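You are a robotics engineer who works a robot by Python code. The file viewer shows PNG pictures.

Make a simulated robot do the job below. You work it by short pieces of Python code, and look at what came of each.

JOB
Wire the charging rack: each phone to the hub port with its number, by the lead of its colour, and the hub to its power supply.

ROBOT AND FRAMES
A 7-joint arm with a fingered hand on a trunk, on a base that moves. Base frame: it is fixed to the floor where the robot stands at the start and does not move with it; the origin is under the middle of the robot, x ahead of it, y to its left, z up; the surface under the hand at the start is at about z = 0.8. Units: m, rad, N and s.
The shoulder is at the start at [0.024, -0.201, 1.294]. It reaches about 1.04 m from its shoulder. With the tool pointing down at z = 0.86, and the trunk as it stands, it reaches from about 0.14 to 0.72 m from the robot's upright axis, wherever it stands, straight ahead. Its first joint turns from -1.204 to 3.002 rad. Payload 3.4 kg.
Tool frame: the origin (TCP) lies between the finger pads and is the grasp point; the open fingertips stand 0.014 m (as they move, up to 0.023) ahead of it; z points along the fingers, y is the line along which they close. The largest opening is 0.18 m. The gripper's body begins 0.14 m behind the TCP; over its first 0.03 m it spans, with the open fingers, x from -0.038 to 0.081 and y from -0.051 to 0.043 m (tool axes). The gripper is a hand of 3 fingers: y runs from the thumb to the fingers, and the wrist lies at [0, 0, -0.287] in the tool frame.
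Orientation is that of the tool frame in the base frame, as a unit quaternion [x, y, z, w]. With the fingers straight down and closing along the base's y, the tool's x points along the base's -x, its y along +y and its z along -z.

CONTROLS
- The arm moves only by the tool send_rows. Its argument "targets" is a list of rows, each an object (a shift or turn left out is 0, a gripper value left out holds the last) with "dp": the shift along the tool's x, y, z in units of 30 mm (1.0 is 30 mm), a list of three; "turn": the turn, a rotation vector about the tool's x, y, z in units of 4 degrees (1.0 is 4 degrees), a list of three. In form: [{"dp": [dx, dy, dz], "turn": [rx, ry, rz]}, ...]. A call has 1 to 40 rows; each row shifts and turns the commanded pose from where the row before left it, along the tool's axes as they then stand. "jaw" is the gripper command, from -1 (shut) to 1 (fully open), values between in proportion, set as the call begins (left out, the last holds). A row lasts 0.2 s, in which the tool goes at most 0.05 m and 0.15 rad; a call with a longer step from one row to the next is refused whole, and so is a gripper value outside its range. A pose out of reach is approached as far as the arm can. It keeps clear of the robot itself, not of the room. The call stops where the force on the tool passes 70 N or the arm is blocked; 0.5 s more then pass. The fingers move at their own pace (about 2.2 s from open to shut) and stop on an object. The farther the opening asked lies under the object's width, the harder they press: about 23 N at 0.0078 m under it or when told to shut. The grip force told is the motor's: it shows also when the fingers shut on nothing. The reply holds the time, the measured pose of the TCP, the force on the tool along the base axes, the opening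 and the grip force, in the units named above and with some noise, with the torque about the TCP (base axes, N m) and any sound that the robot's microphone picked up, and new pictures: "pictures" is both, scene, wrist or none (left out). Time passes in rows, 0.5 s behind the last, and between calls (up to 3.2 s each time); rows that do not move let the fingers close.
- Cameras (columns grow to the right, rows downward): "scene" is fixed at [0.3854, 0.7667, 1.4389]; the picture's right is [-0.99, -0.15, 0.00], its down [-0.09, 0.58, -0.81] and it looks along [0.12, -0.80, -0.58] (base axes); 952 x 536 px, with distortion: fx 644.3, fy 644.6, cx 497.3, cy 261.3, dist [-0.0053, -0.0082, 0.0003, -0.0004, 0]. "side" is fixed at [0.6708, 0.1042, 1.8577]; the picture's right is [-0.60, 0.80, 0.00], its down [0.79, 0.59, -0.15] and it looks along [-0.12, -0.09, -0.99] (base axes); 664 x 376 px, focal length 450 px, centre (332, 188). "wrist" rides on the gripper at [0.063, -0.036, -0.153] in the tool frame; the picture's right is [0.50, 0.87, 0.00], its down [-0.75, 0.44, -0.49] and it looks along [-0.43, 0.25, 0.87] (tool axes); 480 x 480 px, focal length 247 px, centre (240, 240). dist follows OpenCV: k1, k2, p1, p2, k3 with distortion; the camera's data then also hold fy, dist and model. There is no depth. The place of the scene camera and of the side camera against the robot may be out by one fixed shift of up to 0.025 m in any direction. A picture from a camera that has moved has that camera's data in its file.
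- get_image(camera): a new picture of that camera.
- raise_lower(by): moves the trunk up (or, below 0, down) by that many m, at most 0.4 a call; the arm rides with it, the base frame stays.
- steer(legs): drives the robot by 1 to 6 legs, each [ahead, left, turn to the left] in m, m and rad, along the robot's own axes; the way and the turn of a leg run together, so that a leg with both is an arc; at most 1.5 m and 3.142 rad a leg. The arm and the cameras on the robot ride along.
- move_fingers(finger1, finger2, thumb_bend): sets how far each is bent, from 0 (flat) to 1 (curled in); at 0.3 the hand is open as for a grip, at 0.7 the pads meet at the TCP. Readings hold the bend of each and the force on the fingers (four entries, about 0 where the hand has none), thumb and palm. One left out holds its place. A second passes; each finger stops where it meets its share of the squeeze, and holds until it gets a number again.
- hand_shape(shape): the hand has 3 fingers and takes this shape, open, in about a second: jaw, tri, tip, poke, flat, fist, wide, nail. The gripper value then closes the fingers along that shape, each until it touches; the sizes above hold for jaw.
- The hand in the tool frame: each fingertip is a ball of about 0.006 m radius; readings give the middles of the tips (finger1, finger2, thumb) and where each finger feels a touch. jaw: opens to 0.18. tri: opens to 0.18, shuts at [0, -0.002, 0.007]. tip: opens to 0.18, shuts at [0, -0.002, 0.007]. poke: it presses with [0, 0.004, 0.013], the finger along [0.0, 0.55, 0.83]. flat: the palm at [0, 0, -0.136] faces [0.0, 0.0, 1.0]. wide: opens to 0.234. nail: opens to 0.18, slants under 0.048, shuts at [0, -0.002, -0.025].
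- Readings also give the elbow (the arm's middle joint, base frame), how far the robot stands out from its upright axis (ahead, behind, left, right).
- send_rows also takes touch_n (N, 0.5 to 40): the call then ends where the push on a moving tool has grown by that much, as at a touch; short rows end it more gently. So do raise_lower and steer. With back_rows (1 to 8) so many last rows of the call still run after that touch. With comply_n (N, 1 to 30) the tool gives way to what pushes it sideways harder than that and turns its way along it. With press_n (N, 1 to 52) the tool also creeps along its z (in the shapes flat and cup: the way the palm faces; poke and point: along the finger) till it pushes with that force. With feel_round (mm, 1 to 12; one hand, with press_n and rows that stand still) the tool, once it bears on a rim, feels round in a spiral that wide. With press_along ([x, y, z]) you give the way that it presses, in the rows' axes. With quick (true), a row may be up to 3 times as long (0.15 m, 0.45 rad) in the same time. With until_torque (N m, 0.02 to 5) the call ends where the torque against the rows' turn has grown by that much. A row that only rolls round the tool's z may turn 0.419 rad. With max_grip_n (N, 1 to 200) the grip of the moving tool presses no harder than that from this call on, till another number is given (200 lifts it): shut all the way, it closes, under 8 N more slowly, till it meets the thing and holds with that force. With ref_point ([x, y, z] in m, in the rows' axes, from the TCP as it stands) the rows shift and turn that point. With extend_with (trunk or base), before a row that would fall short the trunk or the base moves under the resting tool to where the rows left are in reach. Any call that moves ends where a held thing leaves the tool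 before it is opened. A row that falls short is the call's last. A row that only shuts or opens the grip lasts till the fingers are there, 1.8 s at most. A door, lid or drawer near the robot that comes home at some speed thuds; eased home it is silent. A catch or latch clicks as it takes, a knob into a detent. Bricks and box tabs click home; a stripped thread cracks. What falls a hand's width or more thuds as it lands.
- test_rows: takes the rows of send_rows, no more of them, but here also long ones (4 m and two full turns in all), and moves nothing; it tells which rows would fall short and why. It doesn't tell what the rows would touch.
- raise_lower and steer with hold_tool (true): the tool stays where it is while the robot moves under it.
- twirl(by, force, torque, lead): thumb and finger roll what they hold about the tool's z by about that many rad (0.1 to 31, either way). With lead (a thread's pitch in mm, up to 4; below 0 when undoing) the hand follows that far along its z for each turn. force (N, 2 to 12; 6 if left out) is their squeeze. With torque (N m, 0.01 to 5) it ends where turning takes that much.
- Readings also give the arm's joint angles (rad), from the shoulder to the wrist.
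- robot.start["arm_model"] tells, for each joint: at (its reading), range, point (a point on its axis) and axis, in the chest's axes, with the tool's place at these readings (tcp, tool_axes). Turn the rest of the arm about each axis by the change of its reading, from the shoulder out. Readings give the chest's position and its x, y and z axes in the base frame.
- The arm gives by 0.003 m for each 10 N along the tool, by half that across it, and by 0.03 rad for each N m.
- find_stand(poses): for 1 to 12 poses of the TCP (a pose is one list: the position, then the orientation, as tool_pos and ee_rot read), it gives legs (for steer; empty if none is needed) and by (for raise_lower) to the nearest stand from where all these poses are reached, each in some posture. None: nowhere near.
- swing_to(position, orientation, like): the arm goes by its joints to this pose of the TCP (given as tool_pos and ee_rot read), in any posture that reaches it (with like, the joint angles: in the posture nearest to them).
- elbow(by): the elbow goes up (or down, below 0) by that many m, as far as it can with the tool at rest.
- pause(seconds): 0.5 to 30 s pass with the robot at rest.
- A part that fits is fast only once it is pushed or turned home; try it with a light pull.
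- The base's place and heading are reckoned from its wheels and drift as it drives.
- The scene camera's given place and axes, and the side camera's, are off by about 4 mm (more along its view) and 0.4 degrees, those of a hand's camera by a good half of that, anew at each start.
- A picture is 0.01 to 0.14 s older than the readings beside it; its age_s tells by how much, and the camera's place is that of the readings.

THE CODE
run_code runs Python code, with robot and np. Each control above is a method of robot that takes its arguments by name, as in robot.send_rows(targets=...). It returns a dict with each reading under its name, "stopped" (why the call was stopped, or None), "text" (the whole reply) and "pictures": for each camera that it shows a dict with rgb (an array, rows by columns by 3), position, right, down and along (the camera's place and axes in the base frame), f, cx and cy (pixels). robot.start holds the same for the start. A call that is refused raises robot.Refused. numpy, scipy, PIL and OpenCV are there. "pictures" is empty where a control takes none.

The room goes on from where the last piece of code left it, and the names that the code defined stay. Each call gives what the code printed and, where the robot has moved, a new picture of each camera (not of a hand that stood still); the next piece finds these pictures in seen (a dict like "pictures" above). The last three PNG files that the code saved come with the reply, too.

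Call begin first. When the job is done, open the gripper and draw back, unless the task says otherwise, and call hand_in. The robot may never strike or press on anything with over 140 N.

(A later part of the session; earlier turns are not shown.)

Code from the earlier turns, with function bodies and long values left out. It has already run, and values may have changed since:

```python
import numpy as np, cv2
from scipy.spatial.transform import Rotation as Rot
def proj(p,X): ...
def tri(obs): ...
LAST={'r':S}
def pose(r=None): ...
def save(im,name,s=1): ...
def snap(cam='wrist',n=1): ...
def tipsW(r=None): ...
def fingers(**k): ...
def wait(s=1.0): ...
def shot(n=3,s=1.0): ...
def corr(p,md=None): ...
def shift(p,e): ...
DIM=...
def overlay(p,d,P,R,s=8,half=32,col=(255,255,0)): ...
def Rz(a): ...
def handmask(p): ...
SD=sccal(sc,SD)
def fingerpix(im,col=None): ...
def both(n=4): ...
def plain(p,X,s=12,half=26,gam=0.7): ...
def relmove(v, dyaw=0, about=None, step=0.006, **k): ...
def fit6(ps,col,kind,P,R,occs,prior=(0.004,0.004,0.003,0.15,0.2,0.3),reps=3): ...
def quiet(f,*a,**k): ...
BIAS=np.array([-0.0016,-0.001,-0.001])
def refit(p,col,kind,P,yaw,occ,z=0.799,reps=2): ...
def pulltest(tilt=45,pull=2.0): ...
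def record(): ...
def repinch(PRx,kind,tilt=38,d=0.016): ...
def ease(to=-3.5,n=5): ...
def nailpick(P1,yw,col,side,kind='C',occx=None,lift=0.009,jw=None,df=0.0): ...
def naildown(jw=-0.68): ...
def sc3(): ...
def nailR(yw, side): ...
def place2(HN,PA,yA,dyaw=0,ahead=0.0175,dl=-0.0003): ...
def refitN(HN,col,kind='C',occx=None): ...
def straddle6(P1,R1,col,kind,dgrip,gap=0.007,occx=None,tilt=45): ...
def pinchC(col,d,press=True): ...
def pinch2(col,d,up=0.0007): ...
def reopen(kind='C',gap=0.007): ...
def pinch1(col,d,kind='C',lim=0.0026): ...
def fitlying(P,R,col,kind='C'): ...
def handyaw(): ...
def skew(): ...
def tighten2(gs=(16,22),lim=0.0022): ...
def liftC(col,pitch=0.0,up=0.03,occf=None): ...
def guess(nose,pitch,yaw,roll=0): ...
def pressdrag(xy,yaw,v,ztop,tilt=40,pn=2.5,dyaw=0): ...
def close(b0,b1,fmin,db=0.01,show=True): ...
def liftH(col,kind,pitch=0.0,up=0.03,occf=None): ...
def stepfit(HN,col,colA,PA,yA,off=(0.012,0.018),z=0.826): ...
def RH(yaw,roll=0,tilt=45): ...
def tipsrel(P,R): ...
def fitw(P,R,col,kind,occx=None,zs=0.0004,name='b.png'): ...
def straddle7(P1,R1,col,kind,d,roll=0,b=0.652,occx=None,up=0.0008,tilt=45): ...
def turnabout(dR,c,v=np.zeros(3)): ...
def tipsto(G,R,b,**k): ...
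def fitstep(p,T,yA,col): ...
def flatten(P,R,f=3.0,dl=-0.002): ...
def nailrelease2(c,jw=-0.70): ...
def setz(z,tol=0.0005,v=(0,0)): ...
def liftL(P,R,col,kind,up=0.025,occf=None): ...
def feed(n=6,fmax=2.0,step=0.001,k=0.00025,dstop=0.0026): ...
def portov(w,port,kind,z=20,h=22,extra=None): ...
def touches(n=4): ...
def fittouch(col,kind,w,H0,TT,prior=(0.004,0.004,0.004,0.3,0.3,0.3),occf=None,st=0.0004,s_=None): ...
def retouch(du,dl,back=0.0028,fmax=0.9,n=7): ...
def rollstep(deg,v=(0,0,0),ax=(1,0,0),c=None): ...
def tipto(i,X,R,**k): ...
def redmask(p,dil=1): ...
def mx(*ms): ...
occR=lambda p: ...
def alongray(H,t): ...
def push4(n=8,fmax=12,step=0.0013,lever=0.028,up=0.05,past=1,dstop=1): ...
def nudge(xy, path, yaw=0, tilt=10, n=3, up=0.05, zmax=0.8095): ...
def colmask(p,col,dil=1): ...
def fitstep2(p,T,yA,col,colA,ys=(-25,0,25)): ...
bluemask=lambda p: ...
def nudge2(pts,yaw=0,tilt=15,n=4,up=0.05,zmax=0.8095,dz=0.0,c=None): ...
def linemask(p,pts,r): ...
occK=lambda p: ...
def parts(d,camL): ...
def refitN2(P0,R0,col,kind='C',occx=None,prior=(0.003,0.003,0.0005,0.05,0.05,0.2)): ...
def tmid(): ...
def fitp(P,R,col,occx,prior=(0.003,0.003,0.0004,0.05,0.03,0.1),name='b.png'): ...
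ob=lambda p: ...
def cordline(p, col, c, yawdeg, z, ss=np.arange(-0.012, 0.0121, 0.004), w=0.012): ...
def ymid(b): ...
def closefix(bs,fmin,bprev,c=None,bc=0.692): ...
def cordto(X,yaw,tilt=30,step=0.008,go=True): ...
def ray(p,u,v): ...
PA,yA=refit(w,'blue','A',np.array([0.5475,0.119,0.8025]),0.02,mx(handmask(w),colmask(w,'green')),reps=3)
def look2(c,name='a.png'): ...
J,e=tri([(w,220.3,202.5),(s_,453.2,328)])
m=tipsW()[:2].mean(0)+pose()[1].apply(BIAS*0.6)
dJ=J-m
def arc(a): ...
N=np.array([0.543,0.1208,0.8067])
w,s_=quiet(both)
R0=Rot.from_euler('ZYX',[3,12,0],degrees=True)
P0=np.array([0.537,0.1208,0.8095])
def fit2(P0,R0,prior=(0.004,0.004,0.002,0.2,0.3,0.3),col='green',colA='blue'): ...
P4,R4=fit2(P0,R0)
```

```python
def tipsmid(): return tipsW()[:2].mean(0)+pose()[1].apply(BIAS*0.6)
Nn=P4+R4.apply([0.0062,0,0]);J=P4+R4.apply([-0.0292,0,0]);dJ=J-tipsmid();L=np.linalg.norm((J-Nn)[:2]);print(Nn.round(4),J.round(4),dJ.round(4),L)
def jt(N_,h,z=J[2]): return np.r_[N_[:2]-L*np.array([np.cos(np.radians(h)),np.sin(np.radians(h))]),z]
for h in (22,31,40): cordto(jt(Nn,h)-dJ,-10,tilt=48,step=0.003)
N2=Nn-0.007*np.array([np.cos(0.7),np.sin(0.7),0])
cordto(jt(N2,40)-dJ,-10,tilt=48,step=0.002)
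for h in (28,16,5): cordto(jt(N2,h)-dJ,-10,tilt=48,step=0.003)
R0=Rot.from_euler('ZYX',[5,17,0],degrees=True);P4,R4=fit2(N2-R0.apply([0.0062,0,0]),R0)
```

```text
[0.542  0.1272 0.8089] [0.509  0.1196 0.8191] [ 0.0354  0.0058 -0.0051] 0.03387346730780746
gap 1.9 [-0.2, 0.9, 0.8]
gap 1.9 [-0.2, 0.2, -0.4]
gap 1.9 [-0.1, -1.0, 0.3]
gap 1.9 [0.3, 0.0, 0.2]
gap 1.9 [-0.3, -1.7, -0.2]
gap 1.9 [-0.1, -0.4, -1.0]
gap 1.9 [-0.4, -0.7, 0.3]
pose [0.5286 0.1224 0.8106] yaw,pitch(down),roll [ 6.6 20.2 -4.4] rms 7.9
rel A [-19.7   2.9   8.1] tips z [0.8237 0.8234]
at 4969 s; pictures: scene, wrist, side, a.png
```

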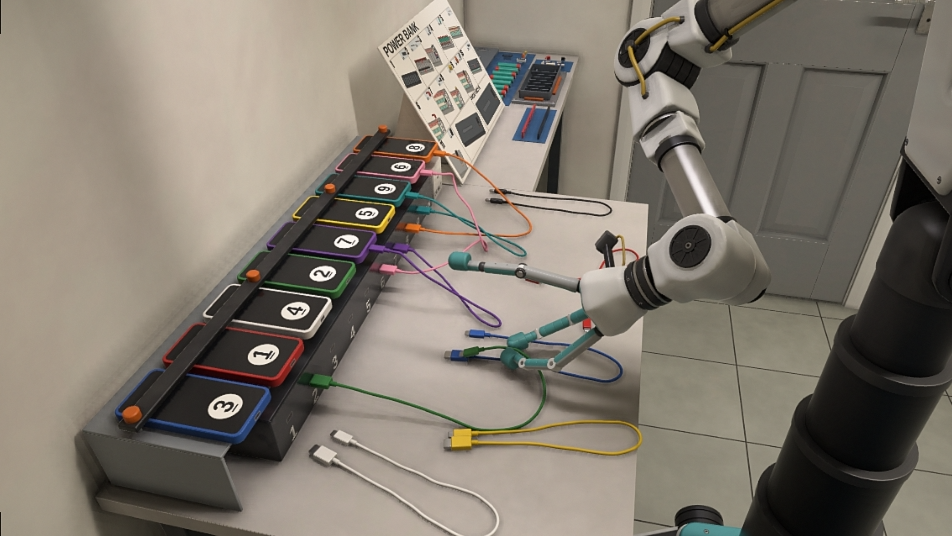

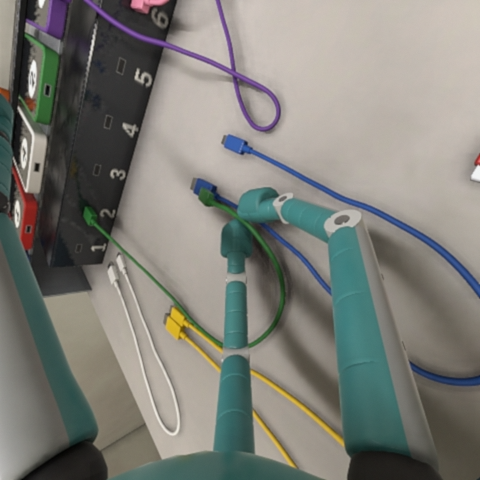

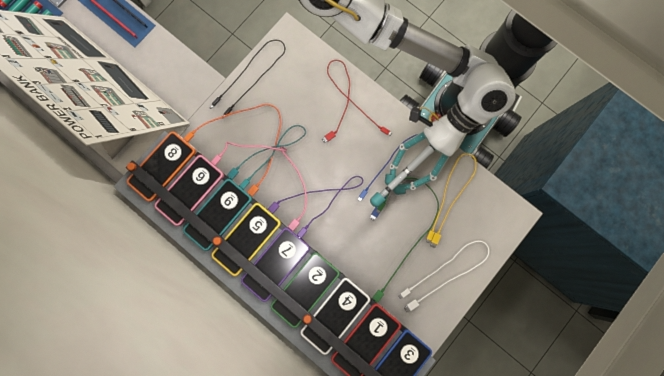

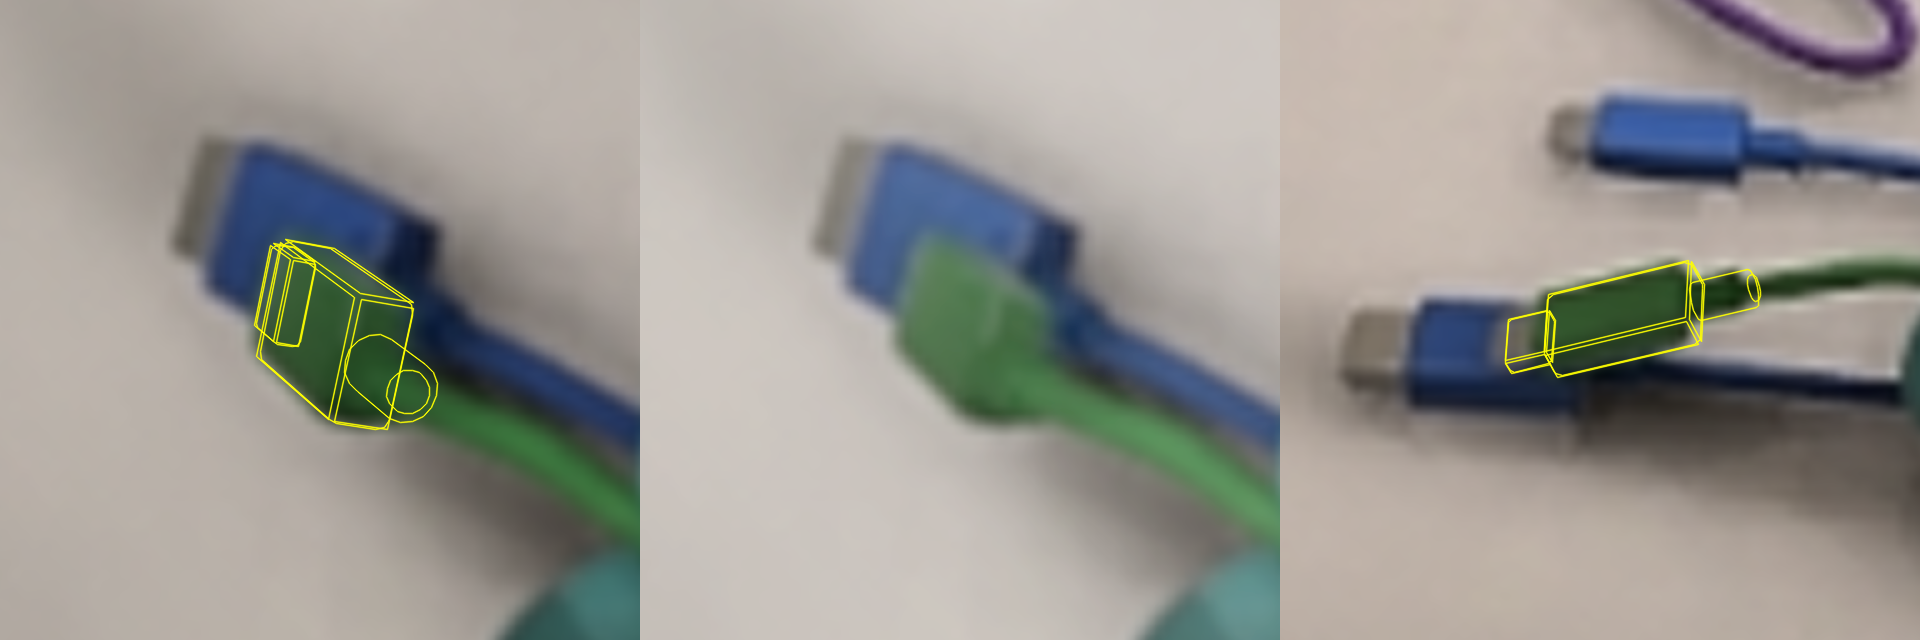

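```python
J=P4+R4.apply([-0.0292,0,0]);dJ=J-tipsmid();print(dJ.round(4))
def JA(a,l,z): return np.r_[(PA+Rz(yA).apply([a,l,0]))[:2],z]
cordto(JA(-0.0478,0.005,0.8165)-dJ,-10,tilt=48,step=0.002)
cordto(JA(-0.042,0.0048,0.8150)-dJ,-10,tilt=48,step=0.002)
R0=Rot.from_euler('ZYX',[0,10,0],degrees=True);P4,R4=fit2(JA(-0.042,0.0048,0.8150)+R0.apply([0.0292,0,0]),R0)
```

```text
[ 0.0339  0.0043 -0.0037]
gap 1.9 [0.0, 0.2, 0.5]
gap 1.9 [-0.5, 0.9, 0.5]
pose [0.5364 0.1227 0.8101] yaw,pitch(down),roll [-6.9  8.1 -0.7] rms 5.8
rel A [-11.9   2.6   7.6] tips z [0.8182 0.8179]
at 4972 s; pictures: scene, wrist, side, a.png
```

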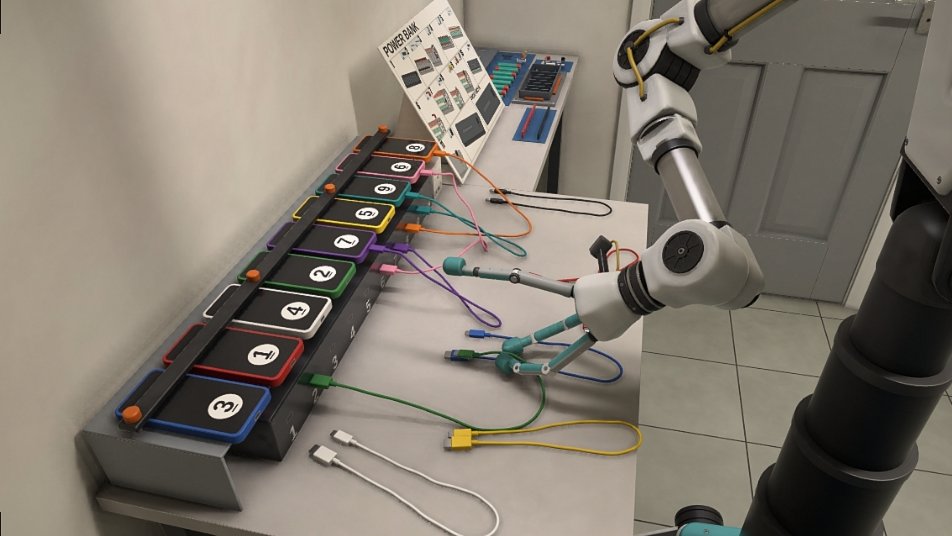

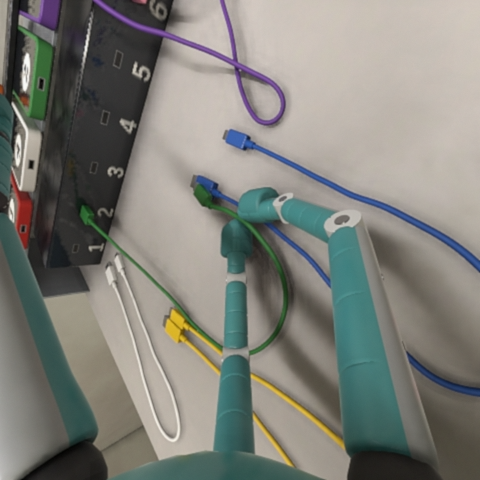

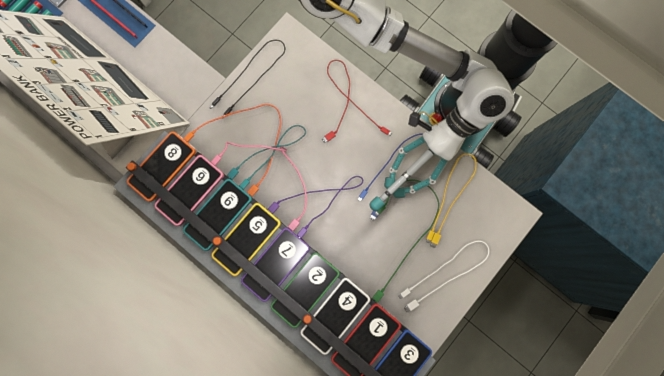

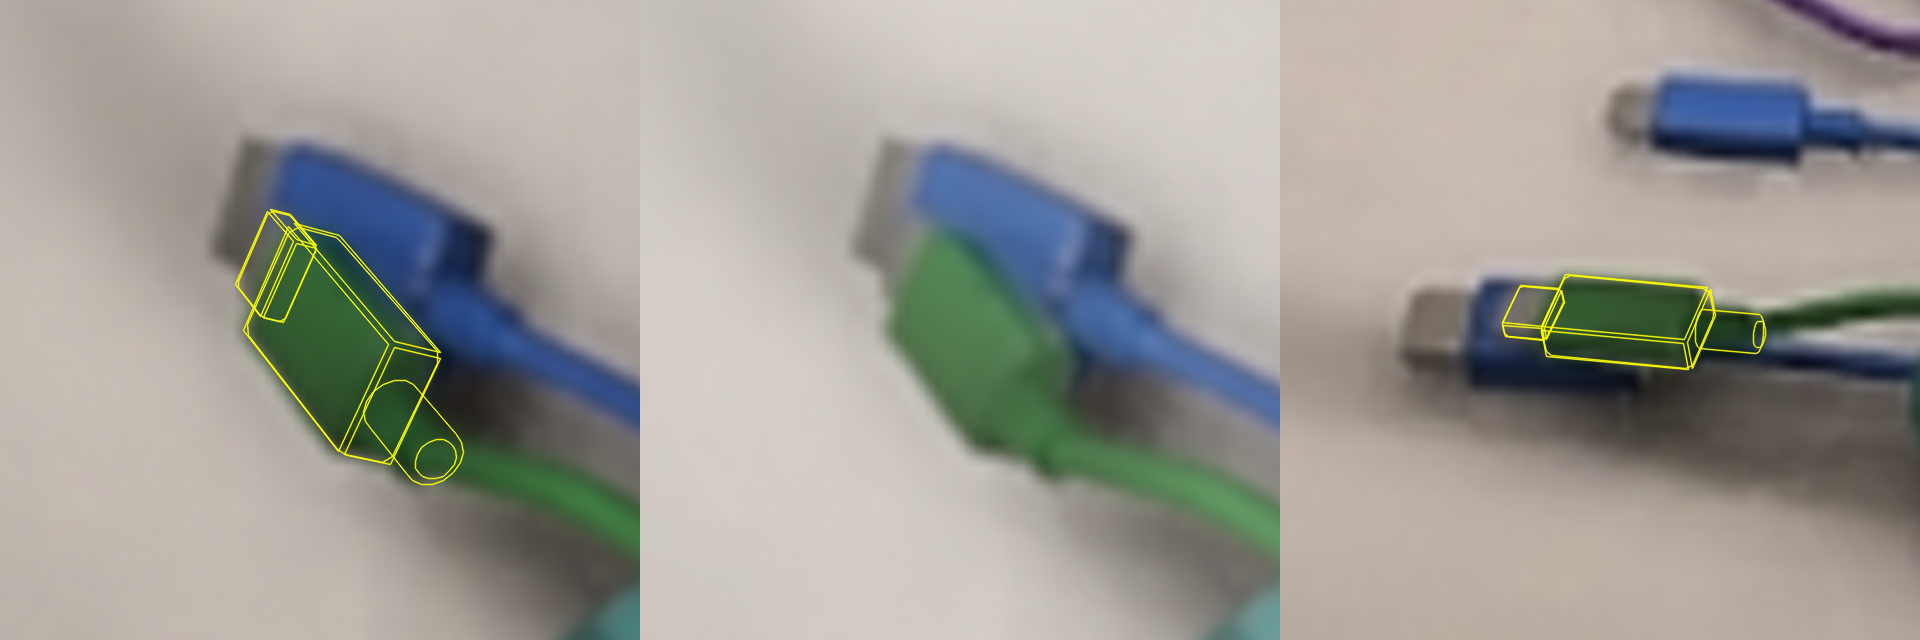

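```python
J=P4+R4.apply([-0.0292,0,0]);dJ=J-tipsmid();print(dJ.round(4),(Rz(-yA).apply(J-PA)*1000).round(1))
cordto(JA(-0.0355,0.0075,0.8135)-dJ,-10,tilt=48,step=0.002)
cordto(JA(-0.0365,0.0015,0.8125)-dJ,-10,tilt=48,step=0.002)
cordto(JA(-0.0365,0.0012,0.8100)-dJ,-10,tilt=48,step=0.002)
R0=Rot.from_euler('ZYX',[3,2,0],degrees=True);P4,R4=fit2(JA(-0.0365,0.0012,0.8105)+R0.apply([0.0292,0,0]),R0)
w=corr(shot(2,0.5));PA2,yA2=refit(w,'blue','A',PA,yA,mx(handmask(w),colmask(w,'green')),reps=3)
```

```text
[ 0.0346  0.0072 -0.0047] [-40.2   8.4  11.7]
gap 1.9 [-0.5, -0.2, -0.2]
gap 1.9 [-0.1, -0.8, -0.4]
gap 1.9 [-0.2, 0.2, 0.3]
pose [0.5409 0.12   0.8099] yaw,pitch(down),roll [5.9 0.7 1.6] rms 6.3
rel A [-7.6 -0.5  7.4] tips z [0.8155 0.8152]
refit blue A [0.5482 0.1207] 4.5 rms 5.4
at 4976 s; pictures: scene, wrist, side, a.png
```

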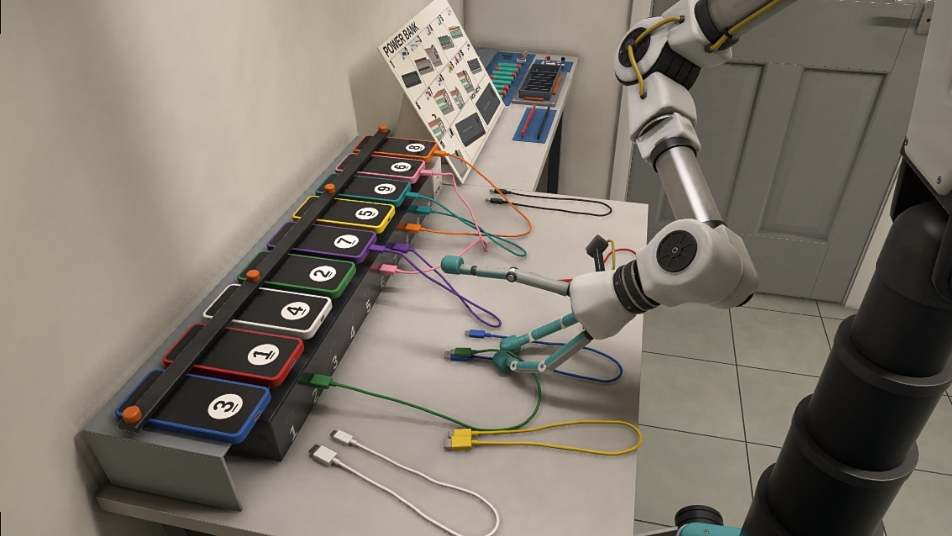

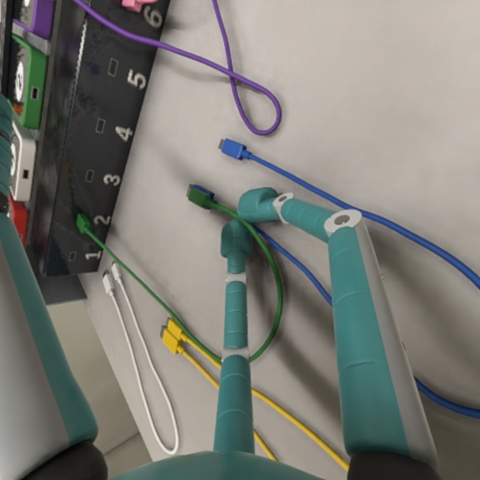

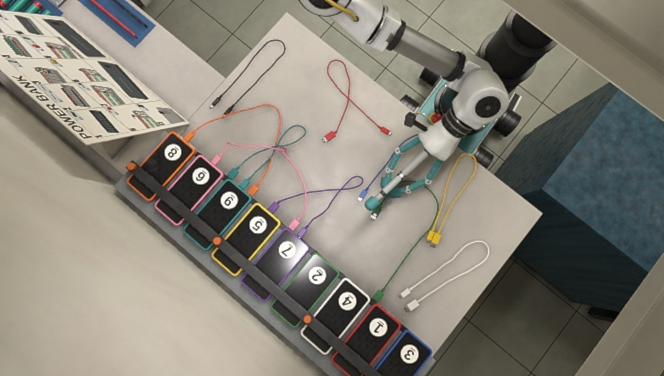

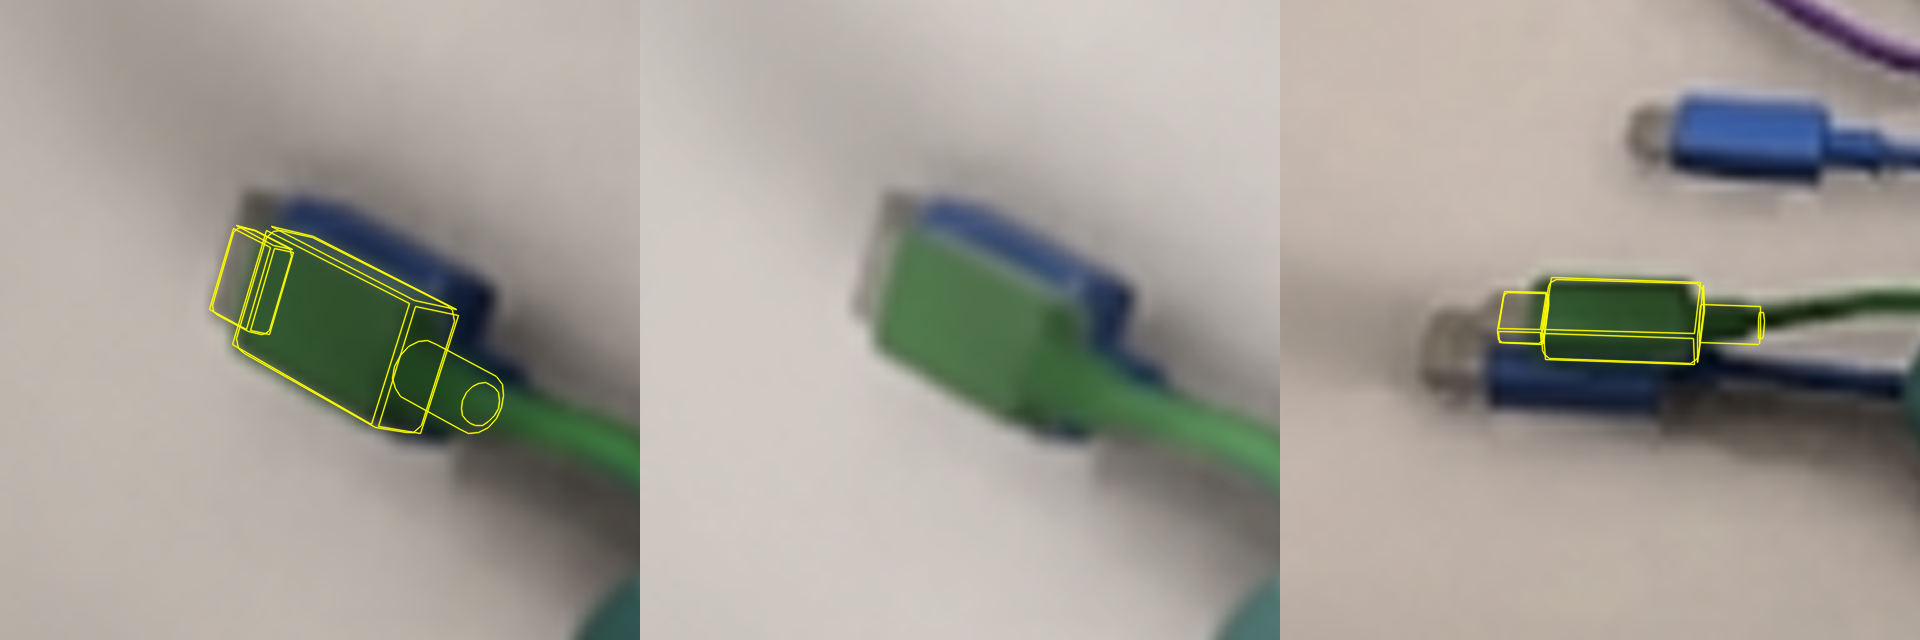

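```python
relmove([0.0005,0,-0.002]);c=np.array([0.51,0.12,0.81]);ims=[];ims2=[]
for b in (0.694,0.686,0.676,0.666):
    fingers(finger1=b,finger2=b);T=np.array(LAST['r']['fingertips']);print(b,(T[:2]*1000).round(1).tolist())
    ims.append(plain(corr(shot(1,0.5)),c,6,40));ims2.append(plain(shift(snap('scene',2),SD),c,6,40))
save(np.vstack([np.hstack(ims),np.hstack(ims2)]),'a.png')
```

```text
0.694 [[7.9, 4.1, 8.1], [-8.3, 4.4, 6.9]]
0.686 [[9.0, 5.1, 6.8], [-8.6, 5.0, 6.7]]
0.676 [[11.0, 5.9, 7.7], [-10.3, 6.1, 7.2]]
0.666 [[13.2, 8.2, 7.7], [-12.4, 7.2, 6.9]]
at 4982 s; pictures: scene, wrist, side, a.png
```

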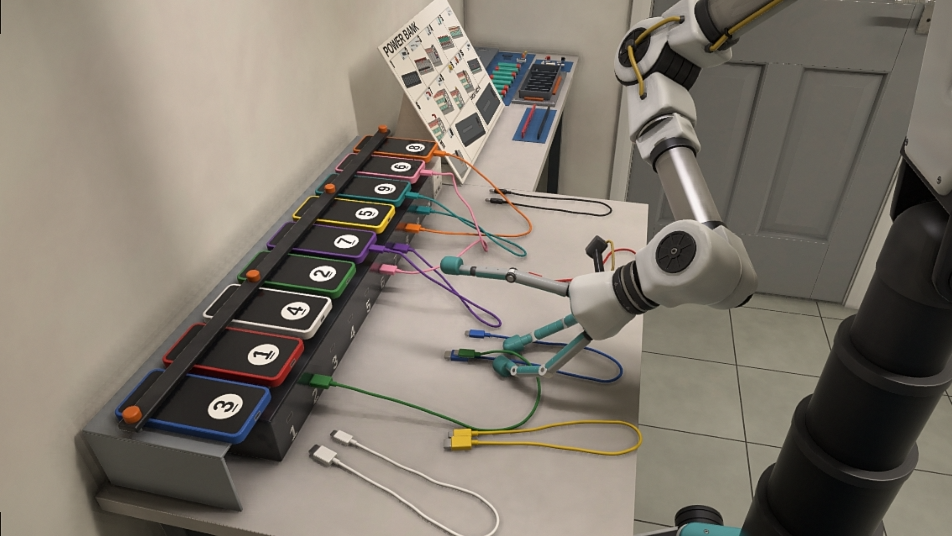

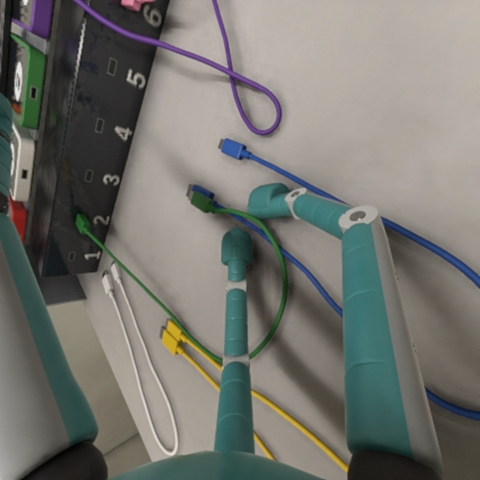

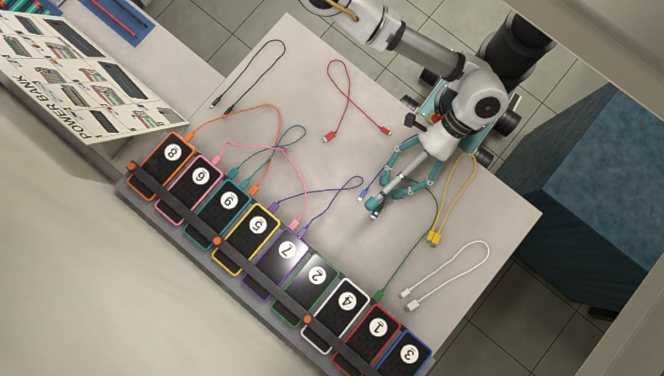

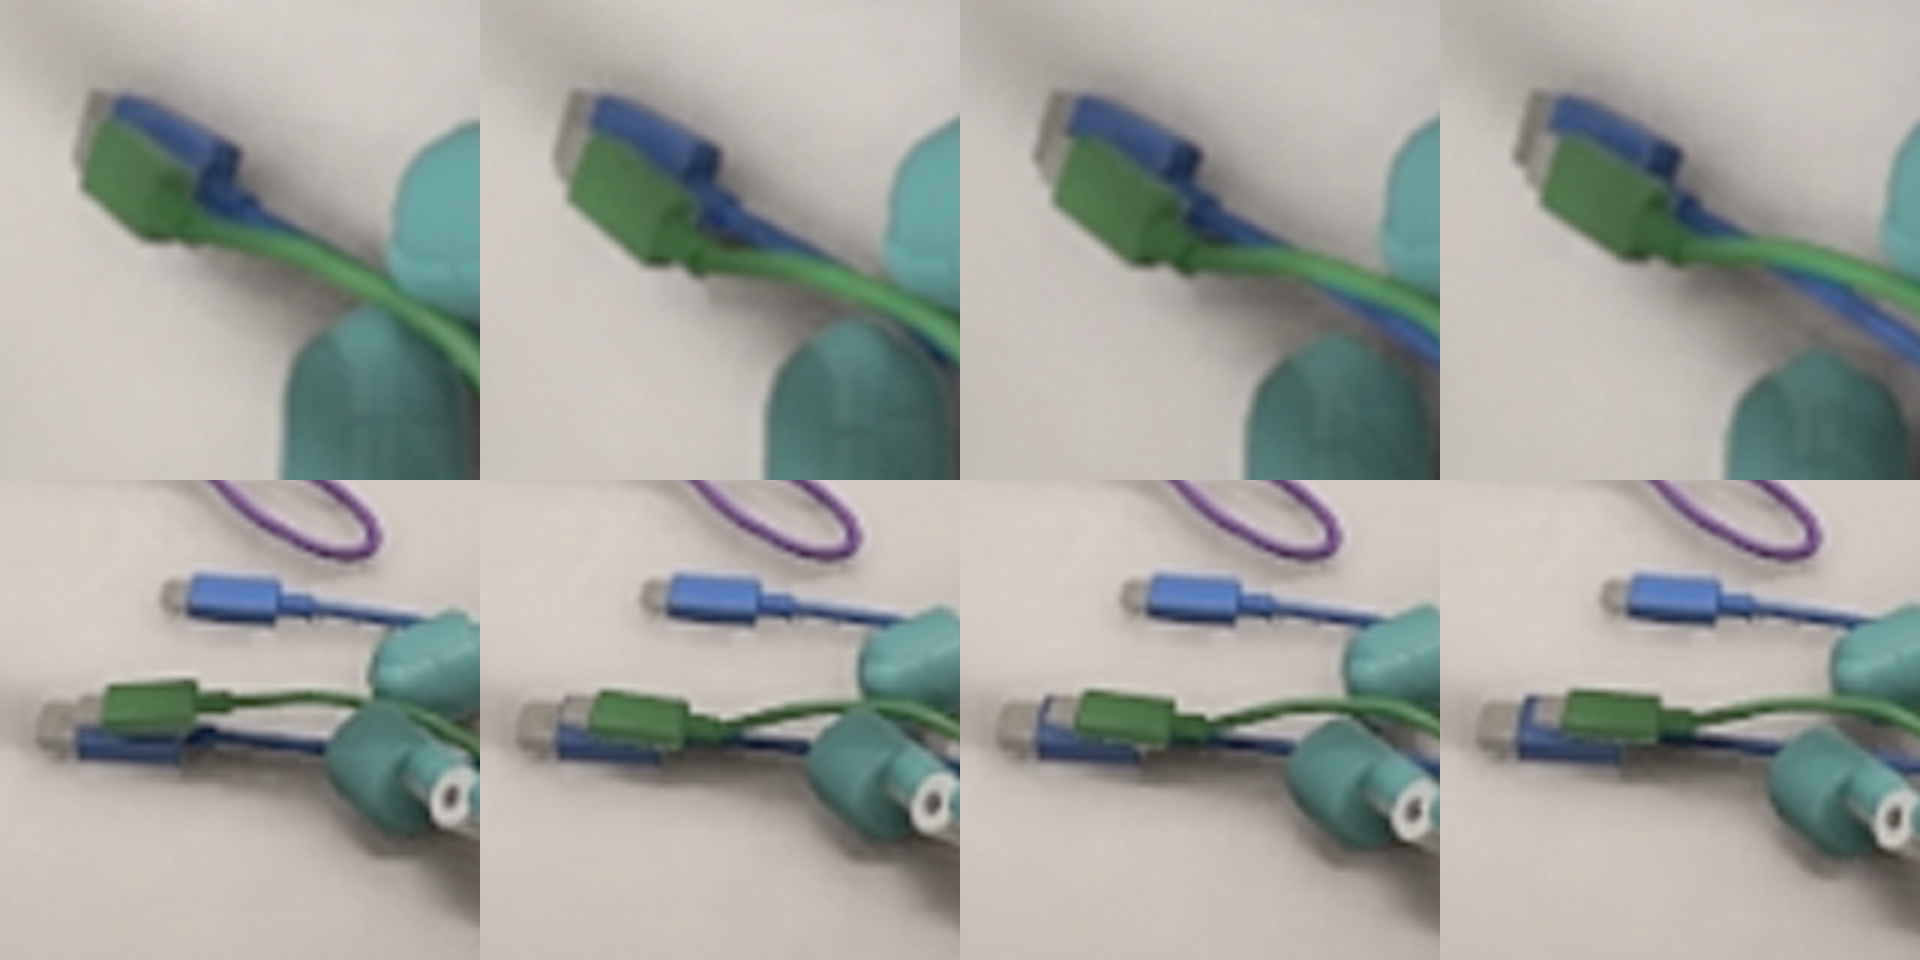

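```python
ims=[];ims2=[]
for v in ([0.005,0,0],[0,-0.003,0],[0,-0.003,0]):
    relmove(Rz(-0.1).apply(v),step=0.002)
    ims.append(plain(corr(shot(1,0.5)),c,6,50));ims2.append(plain(shift(snap('scene',2),SD),c,6,50))
save(np.vstack([np.hstack(ims),np.hstack(ims2)]),'b.png')
P4,R4=fit2(P4,R4)
```

```text
pose [0.5411 0.1203 0.8108] yaw,pitch(down),roll [13.4 -0.6 -4.5] rms 6.1
rel A [-7.5 -0.2  8.3] tips z [0.8097 0.8111]
at 4987 s; pictures: scene, wrist, side, b.png, a.png
```

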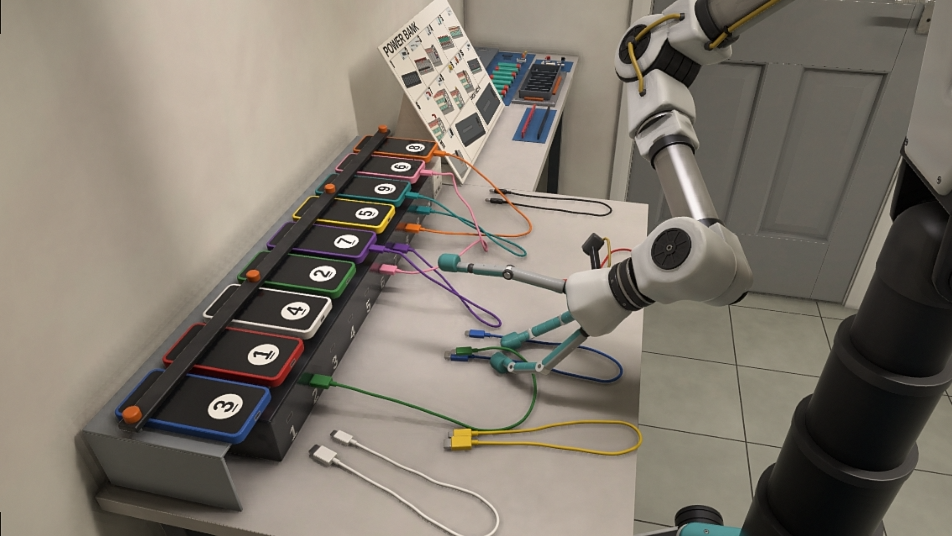

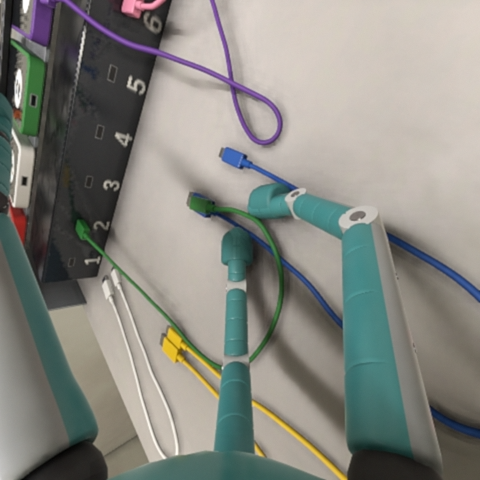

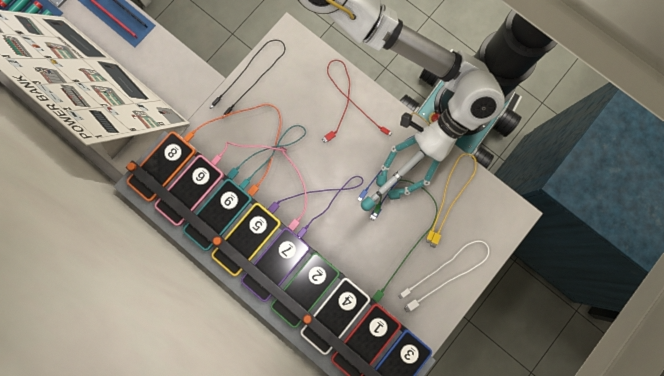

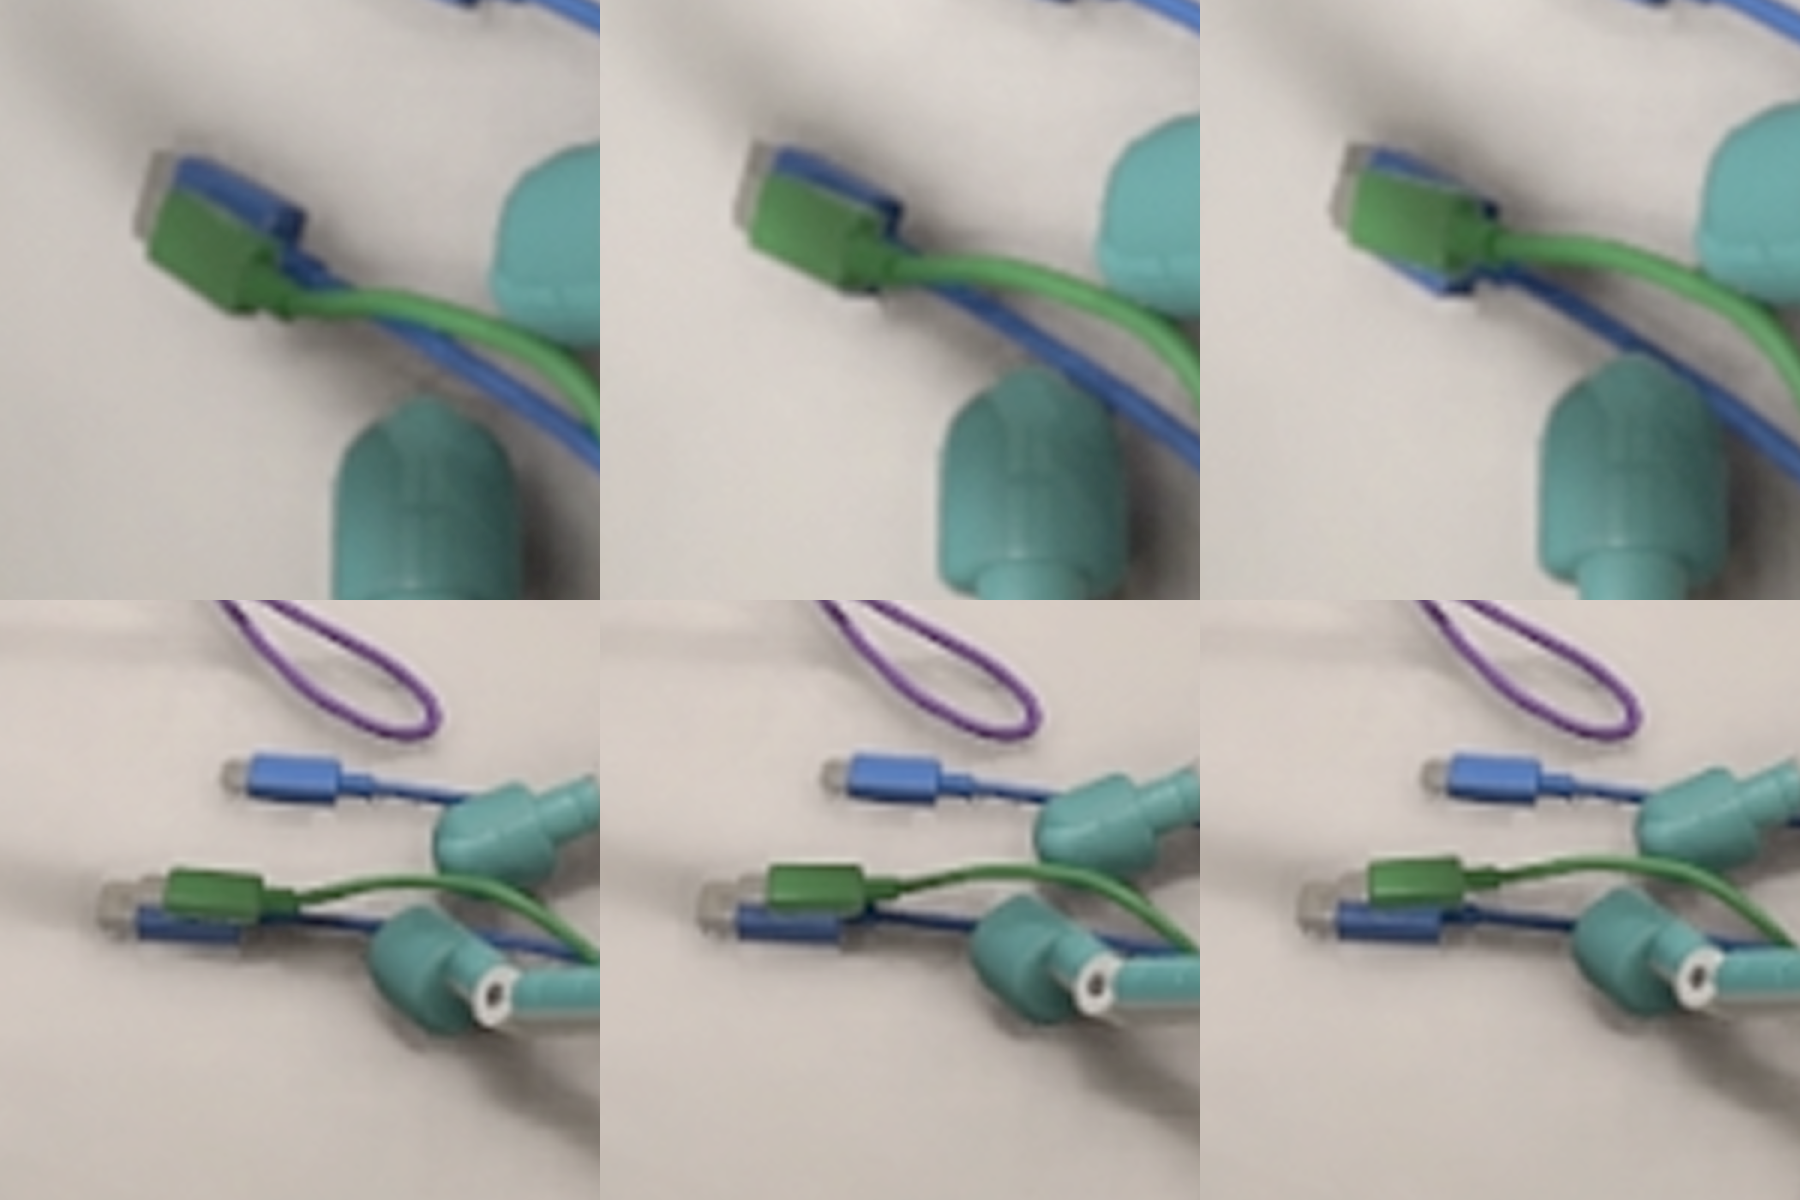

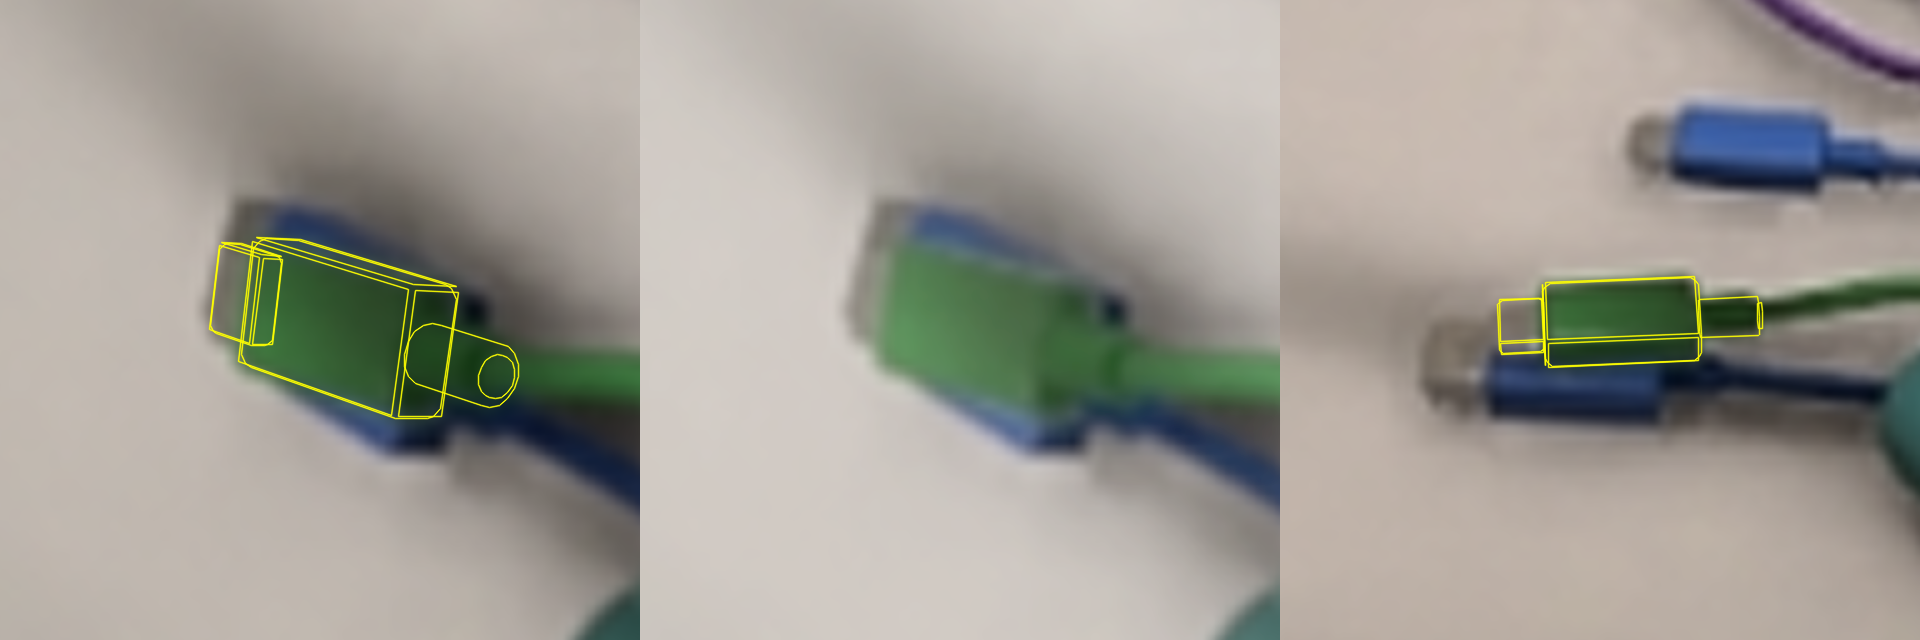

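```python
ims=[];ims2=[];c=np.array([0.495,0.115,0.81])
for v in ([0,0,0],[0,-0.002,0],[0,-0.002,0]):
    if any(v): relmove(Rz(-0.1).apply(v),step=0.002)
    ims.append(plain(corr(shot(2,0.5)),c,8,38));ims2.append(plain(shift(snap('scene',3),SD),c,8,38))
save(np.vstack([np.hstack(ims),np.hstack(ims2)]),'b.png')
P4,R4=fit2(P4,R4)
```

```text
pose [0.5415 0.1181 0.81  ] yaw,pitch(down),roll [ 23.5   1.  -12.1] rms 5.8
rel A [-7.2 -2.4  7.5] tips z [0.8096 0.811 ]
at 4990 s; pictures: scene, wrist, side, b.png, a.png
```

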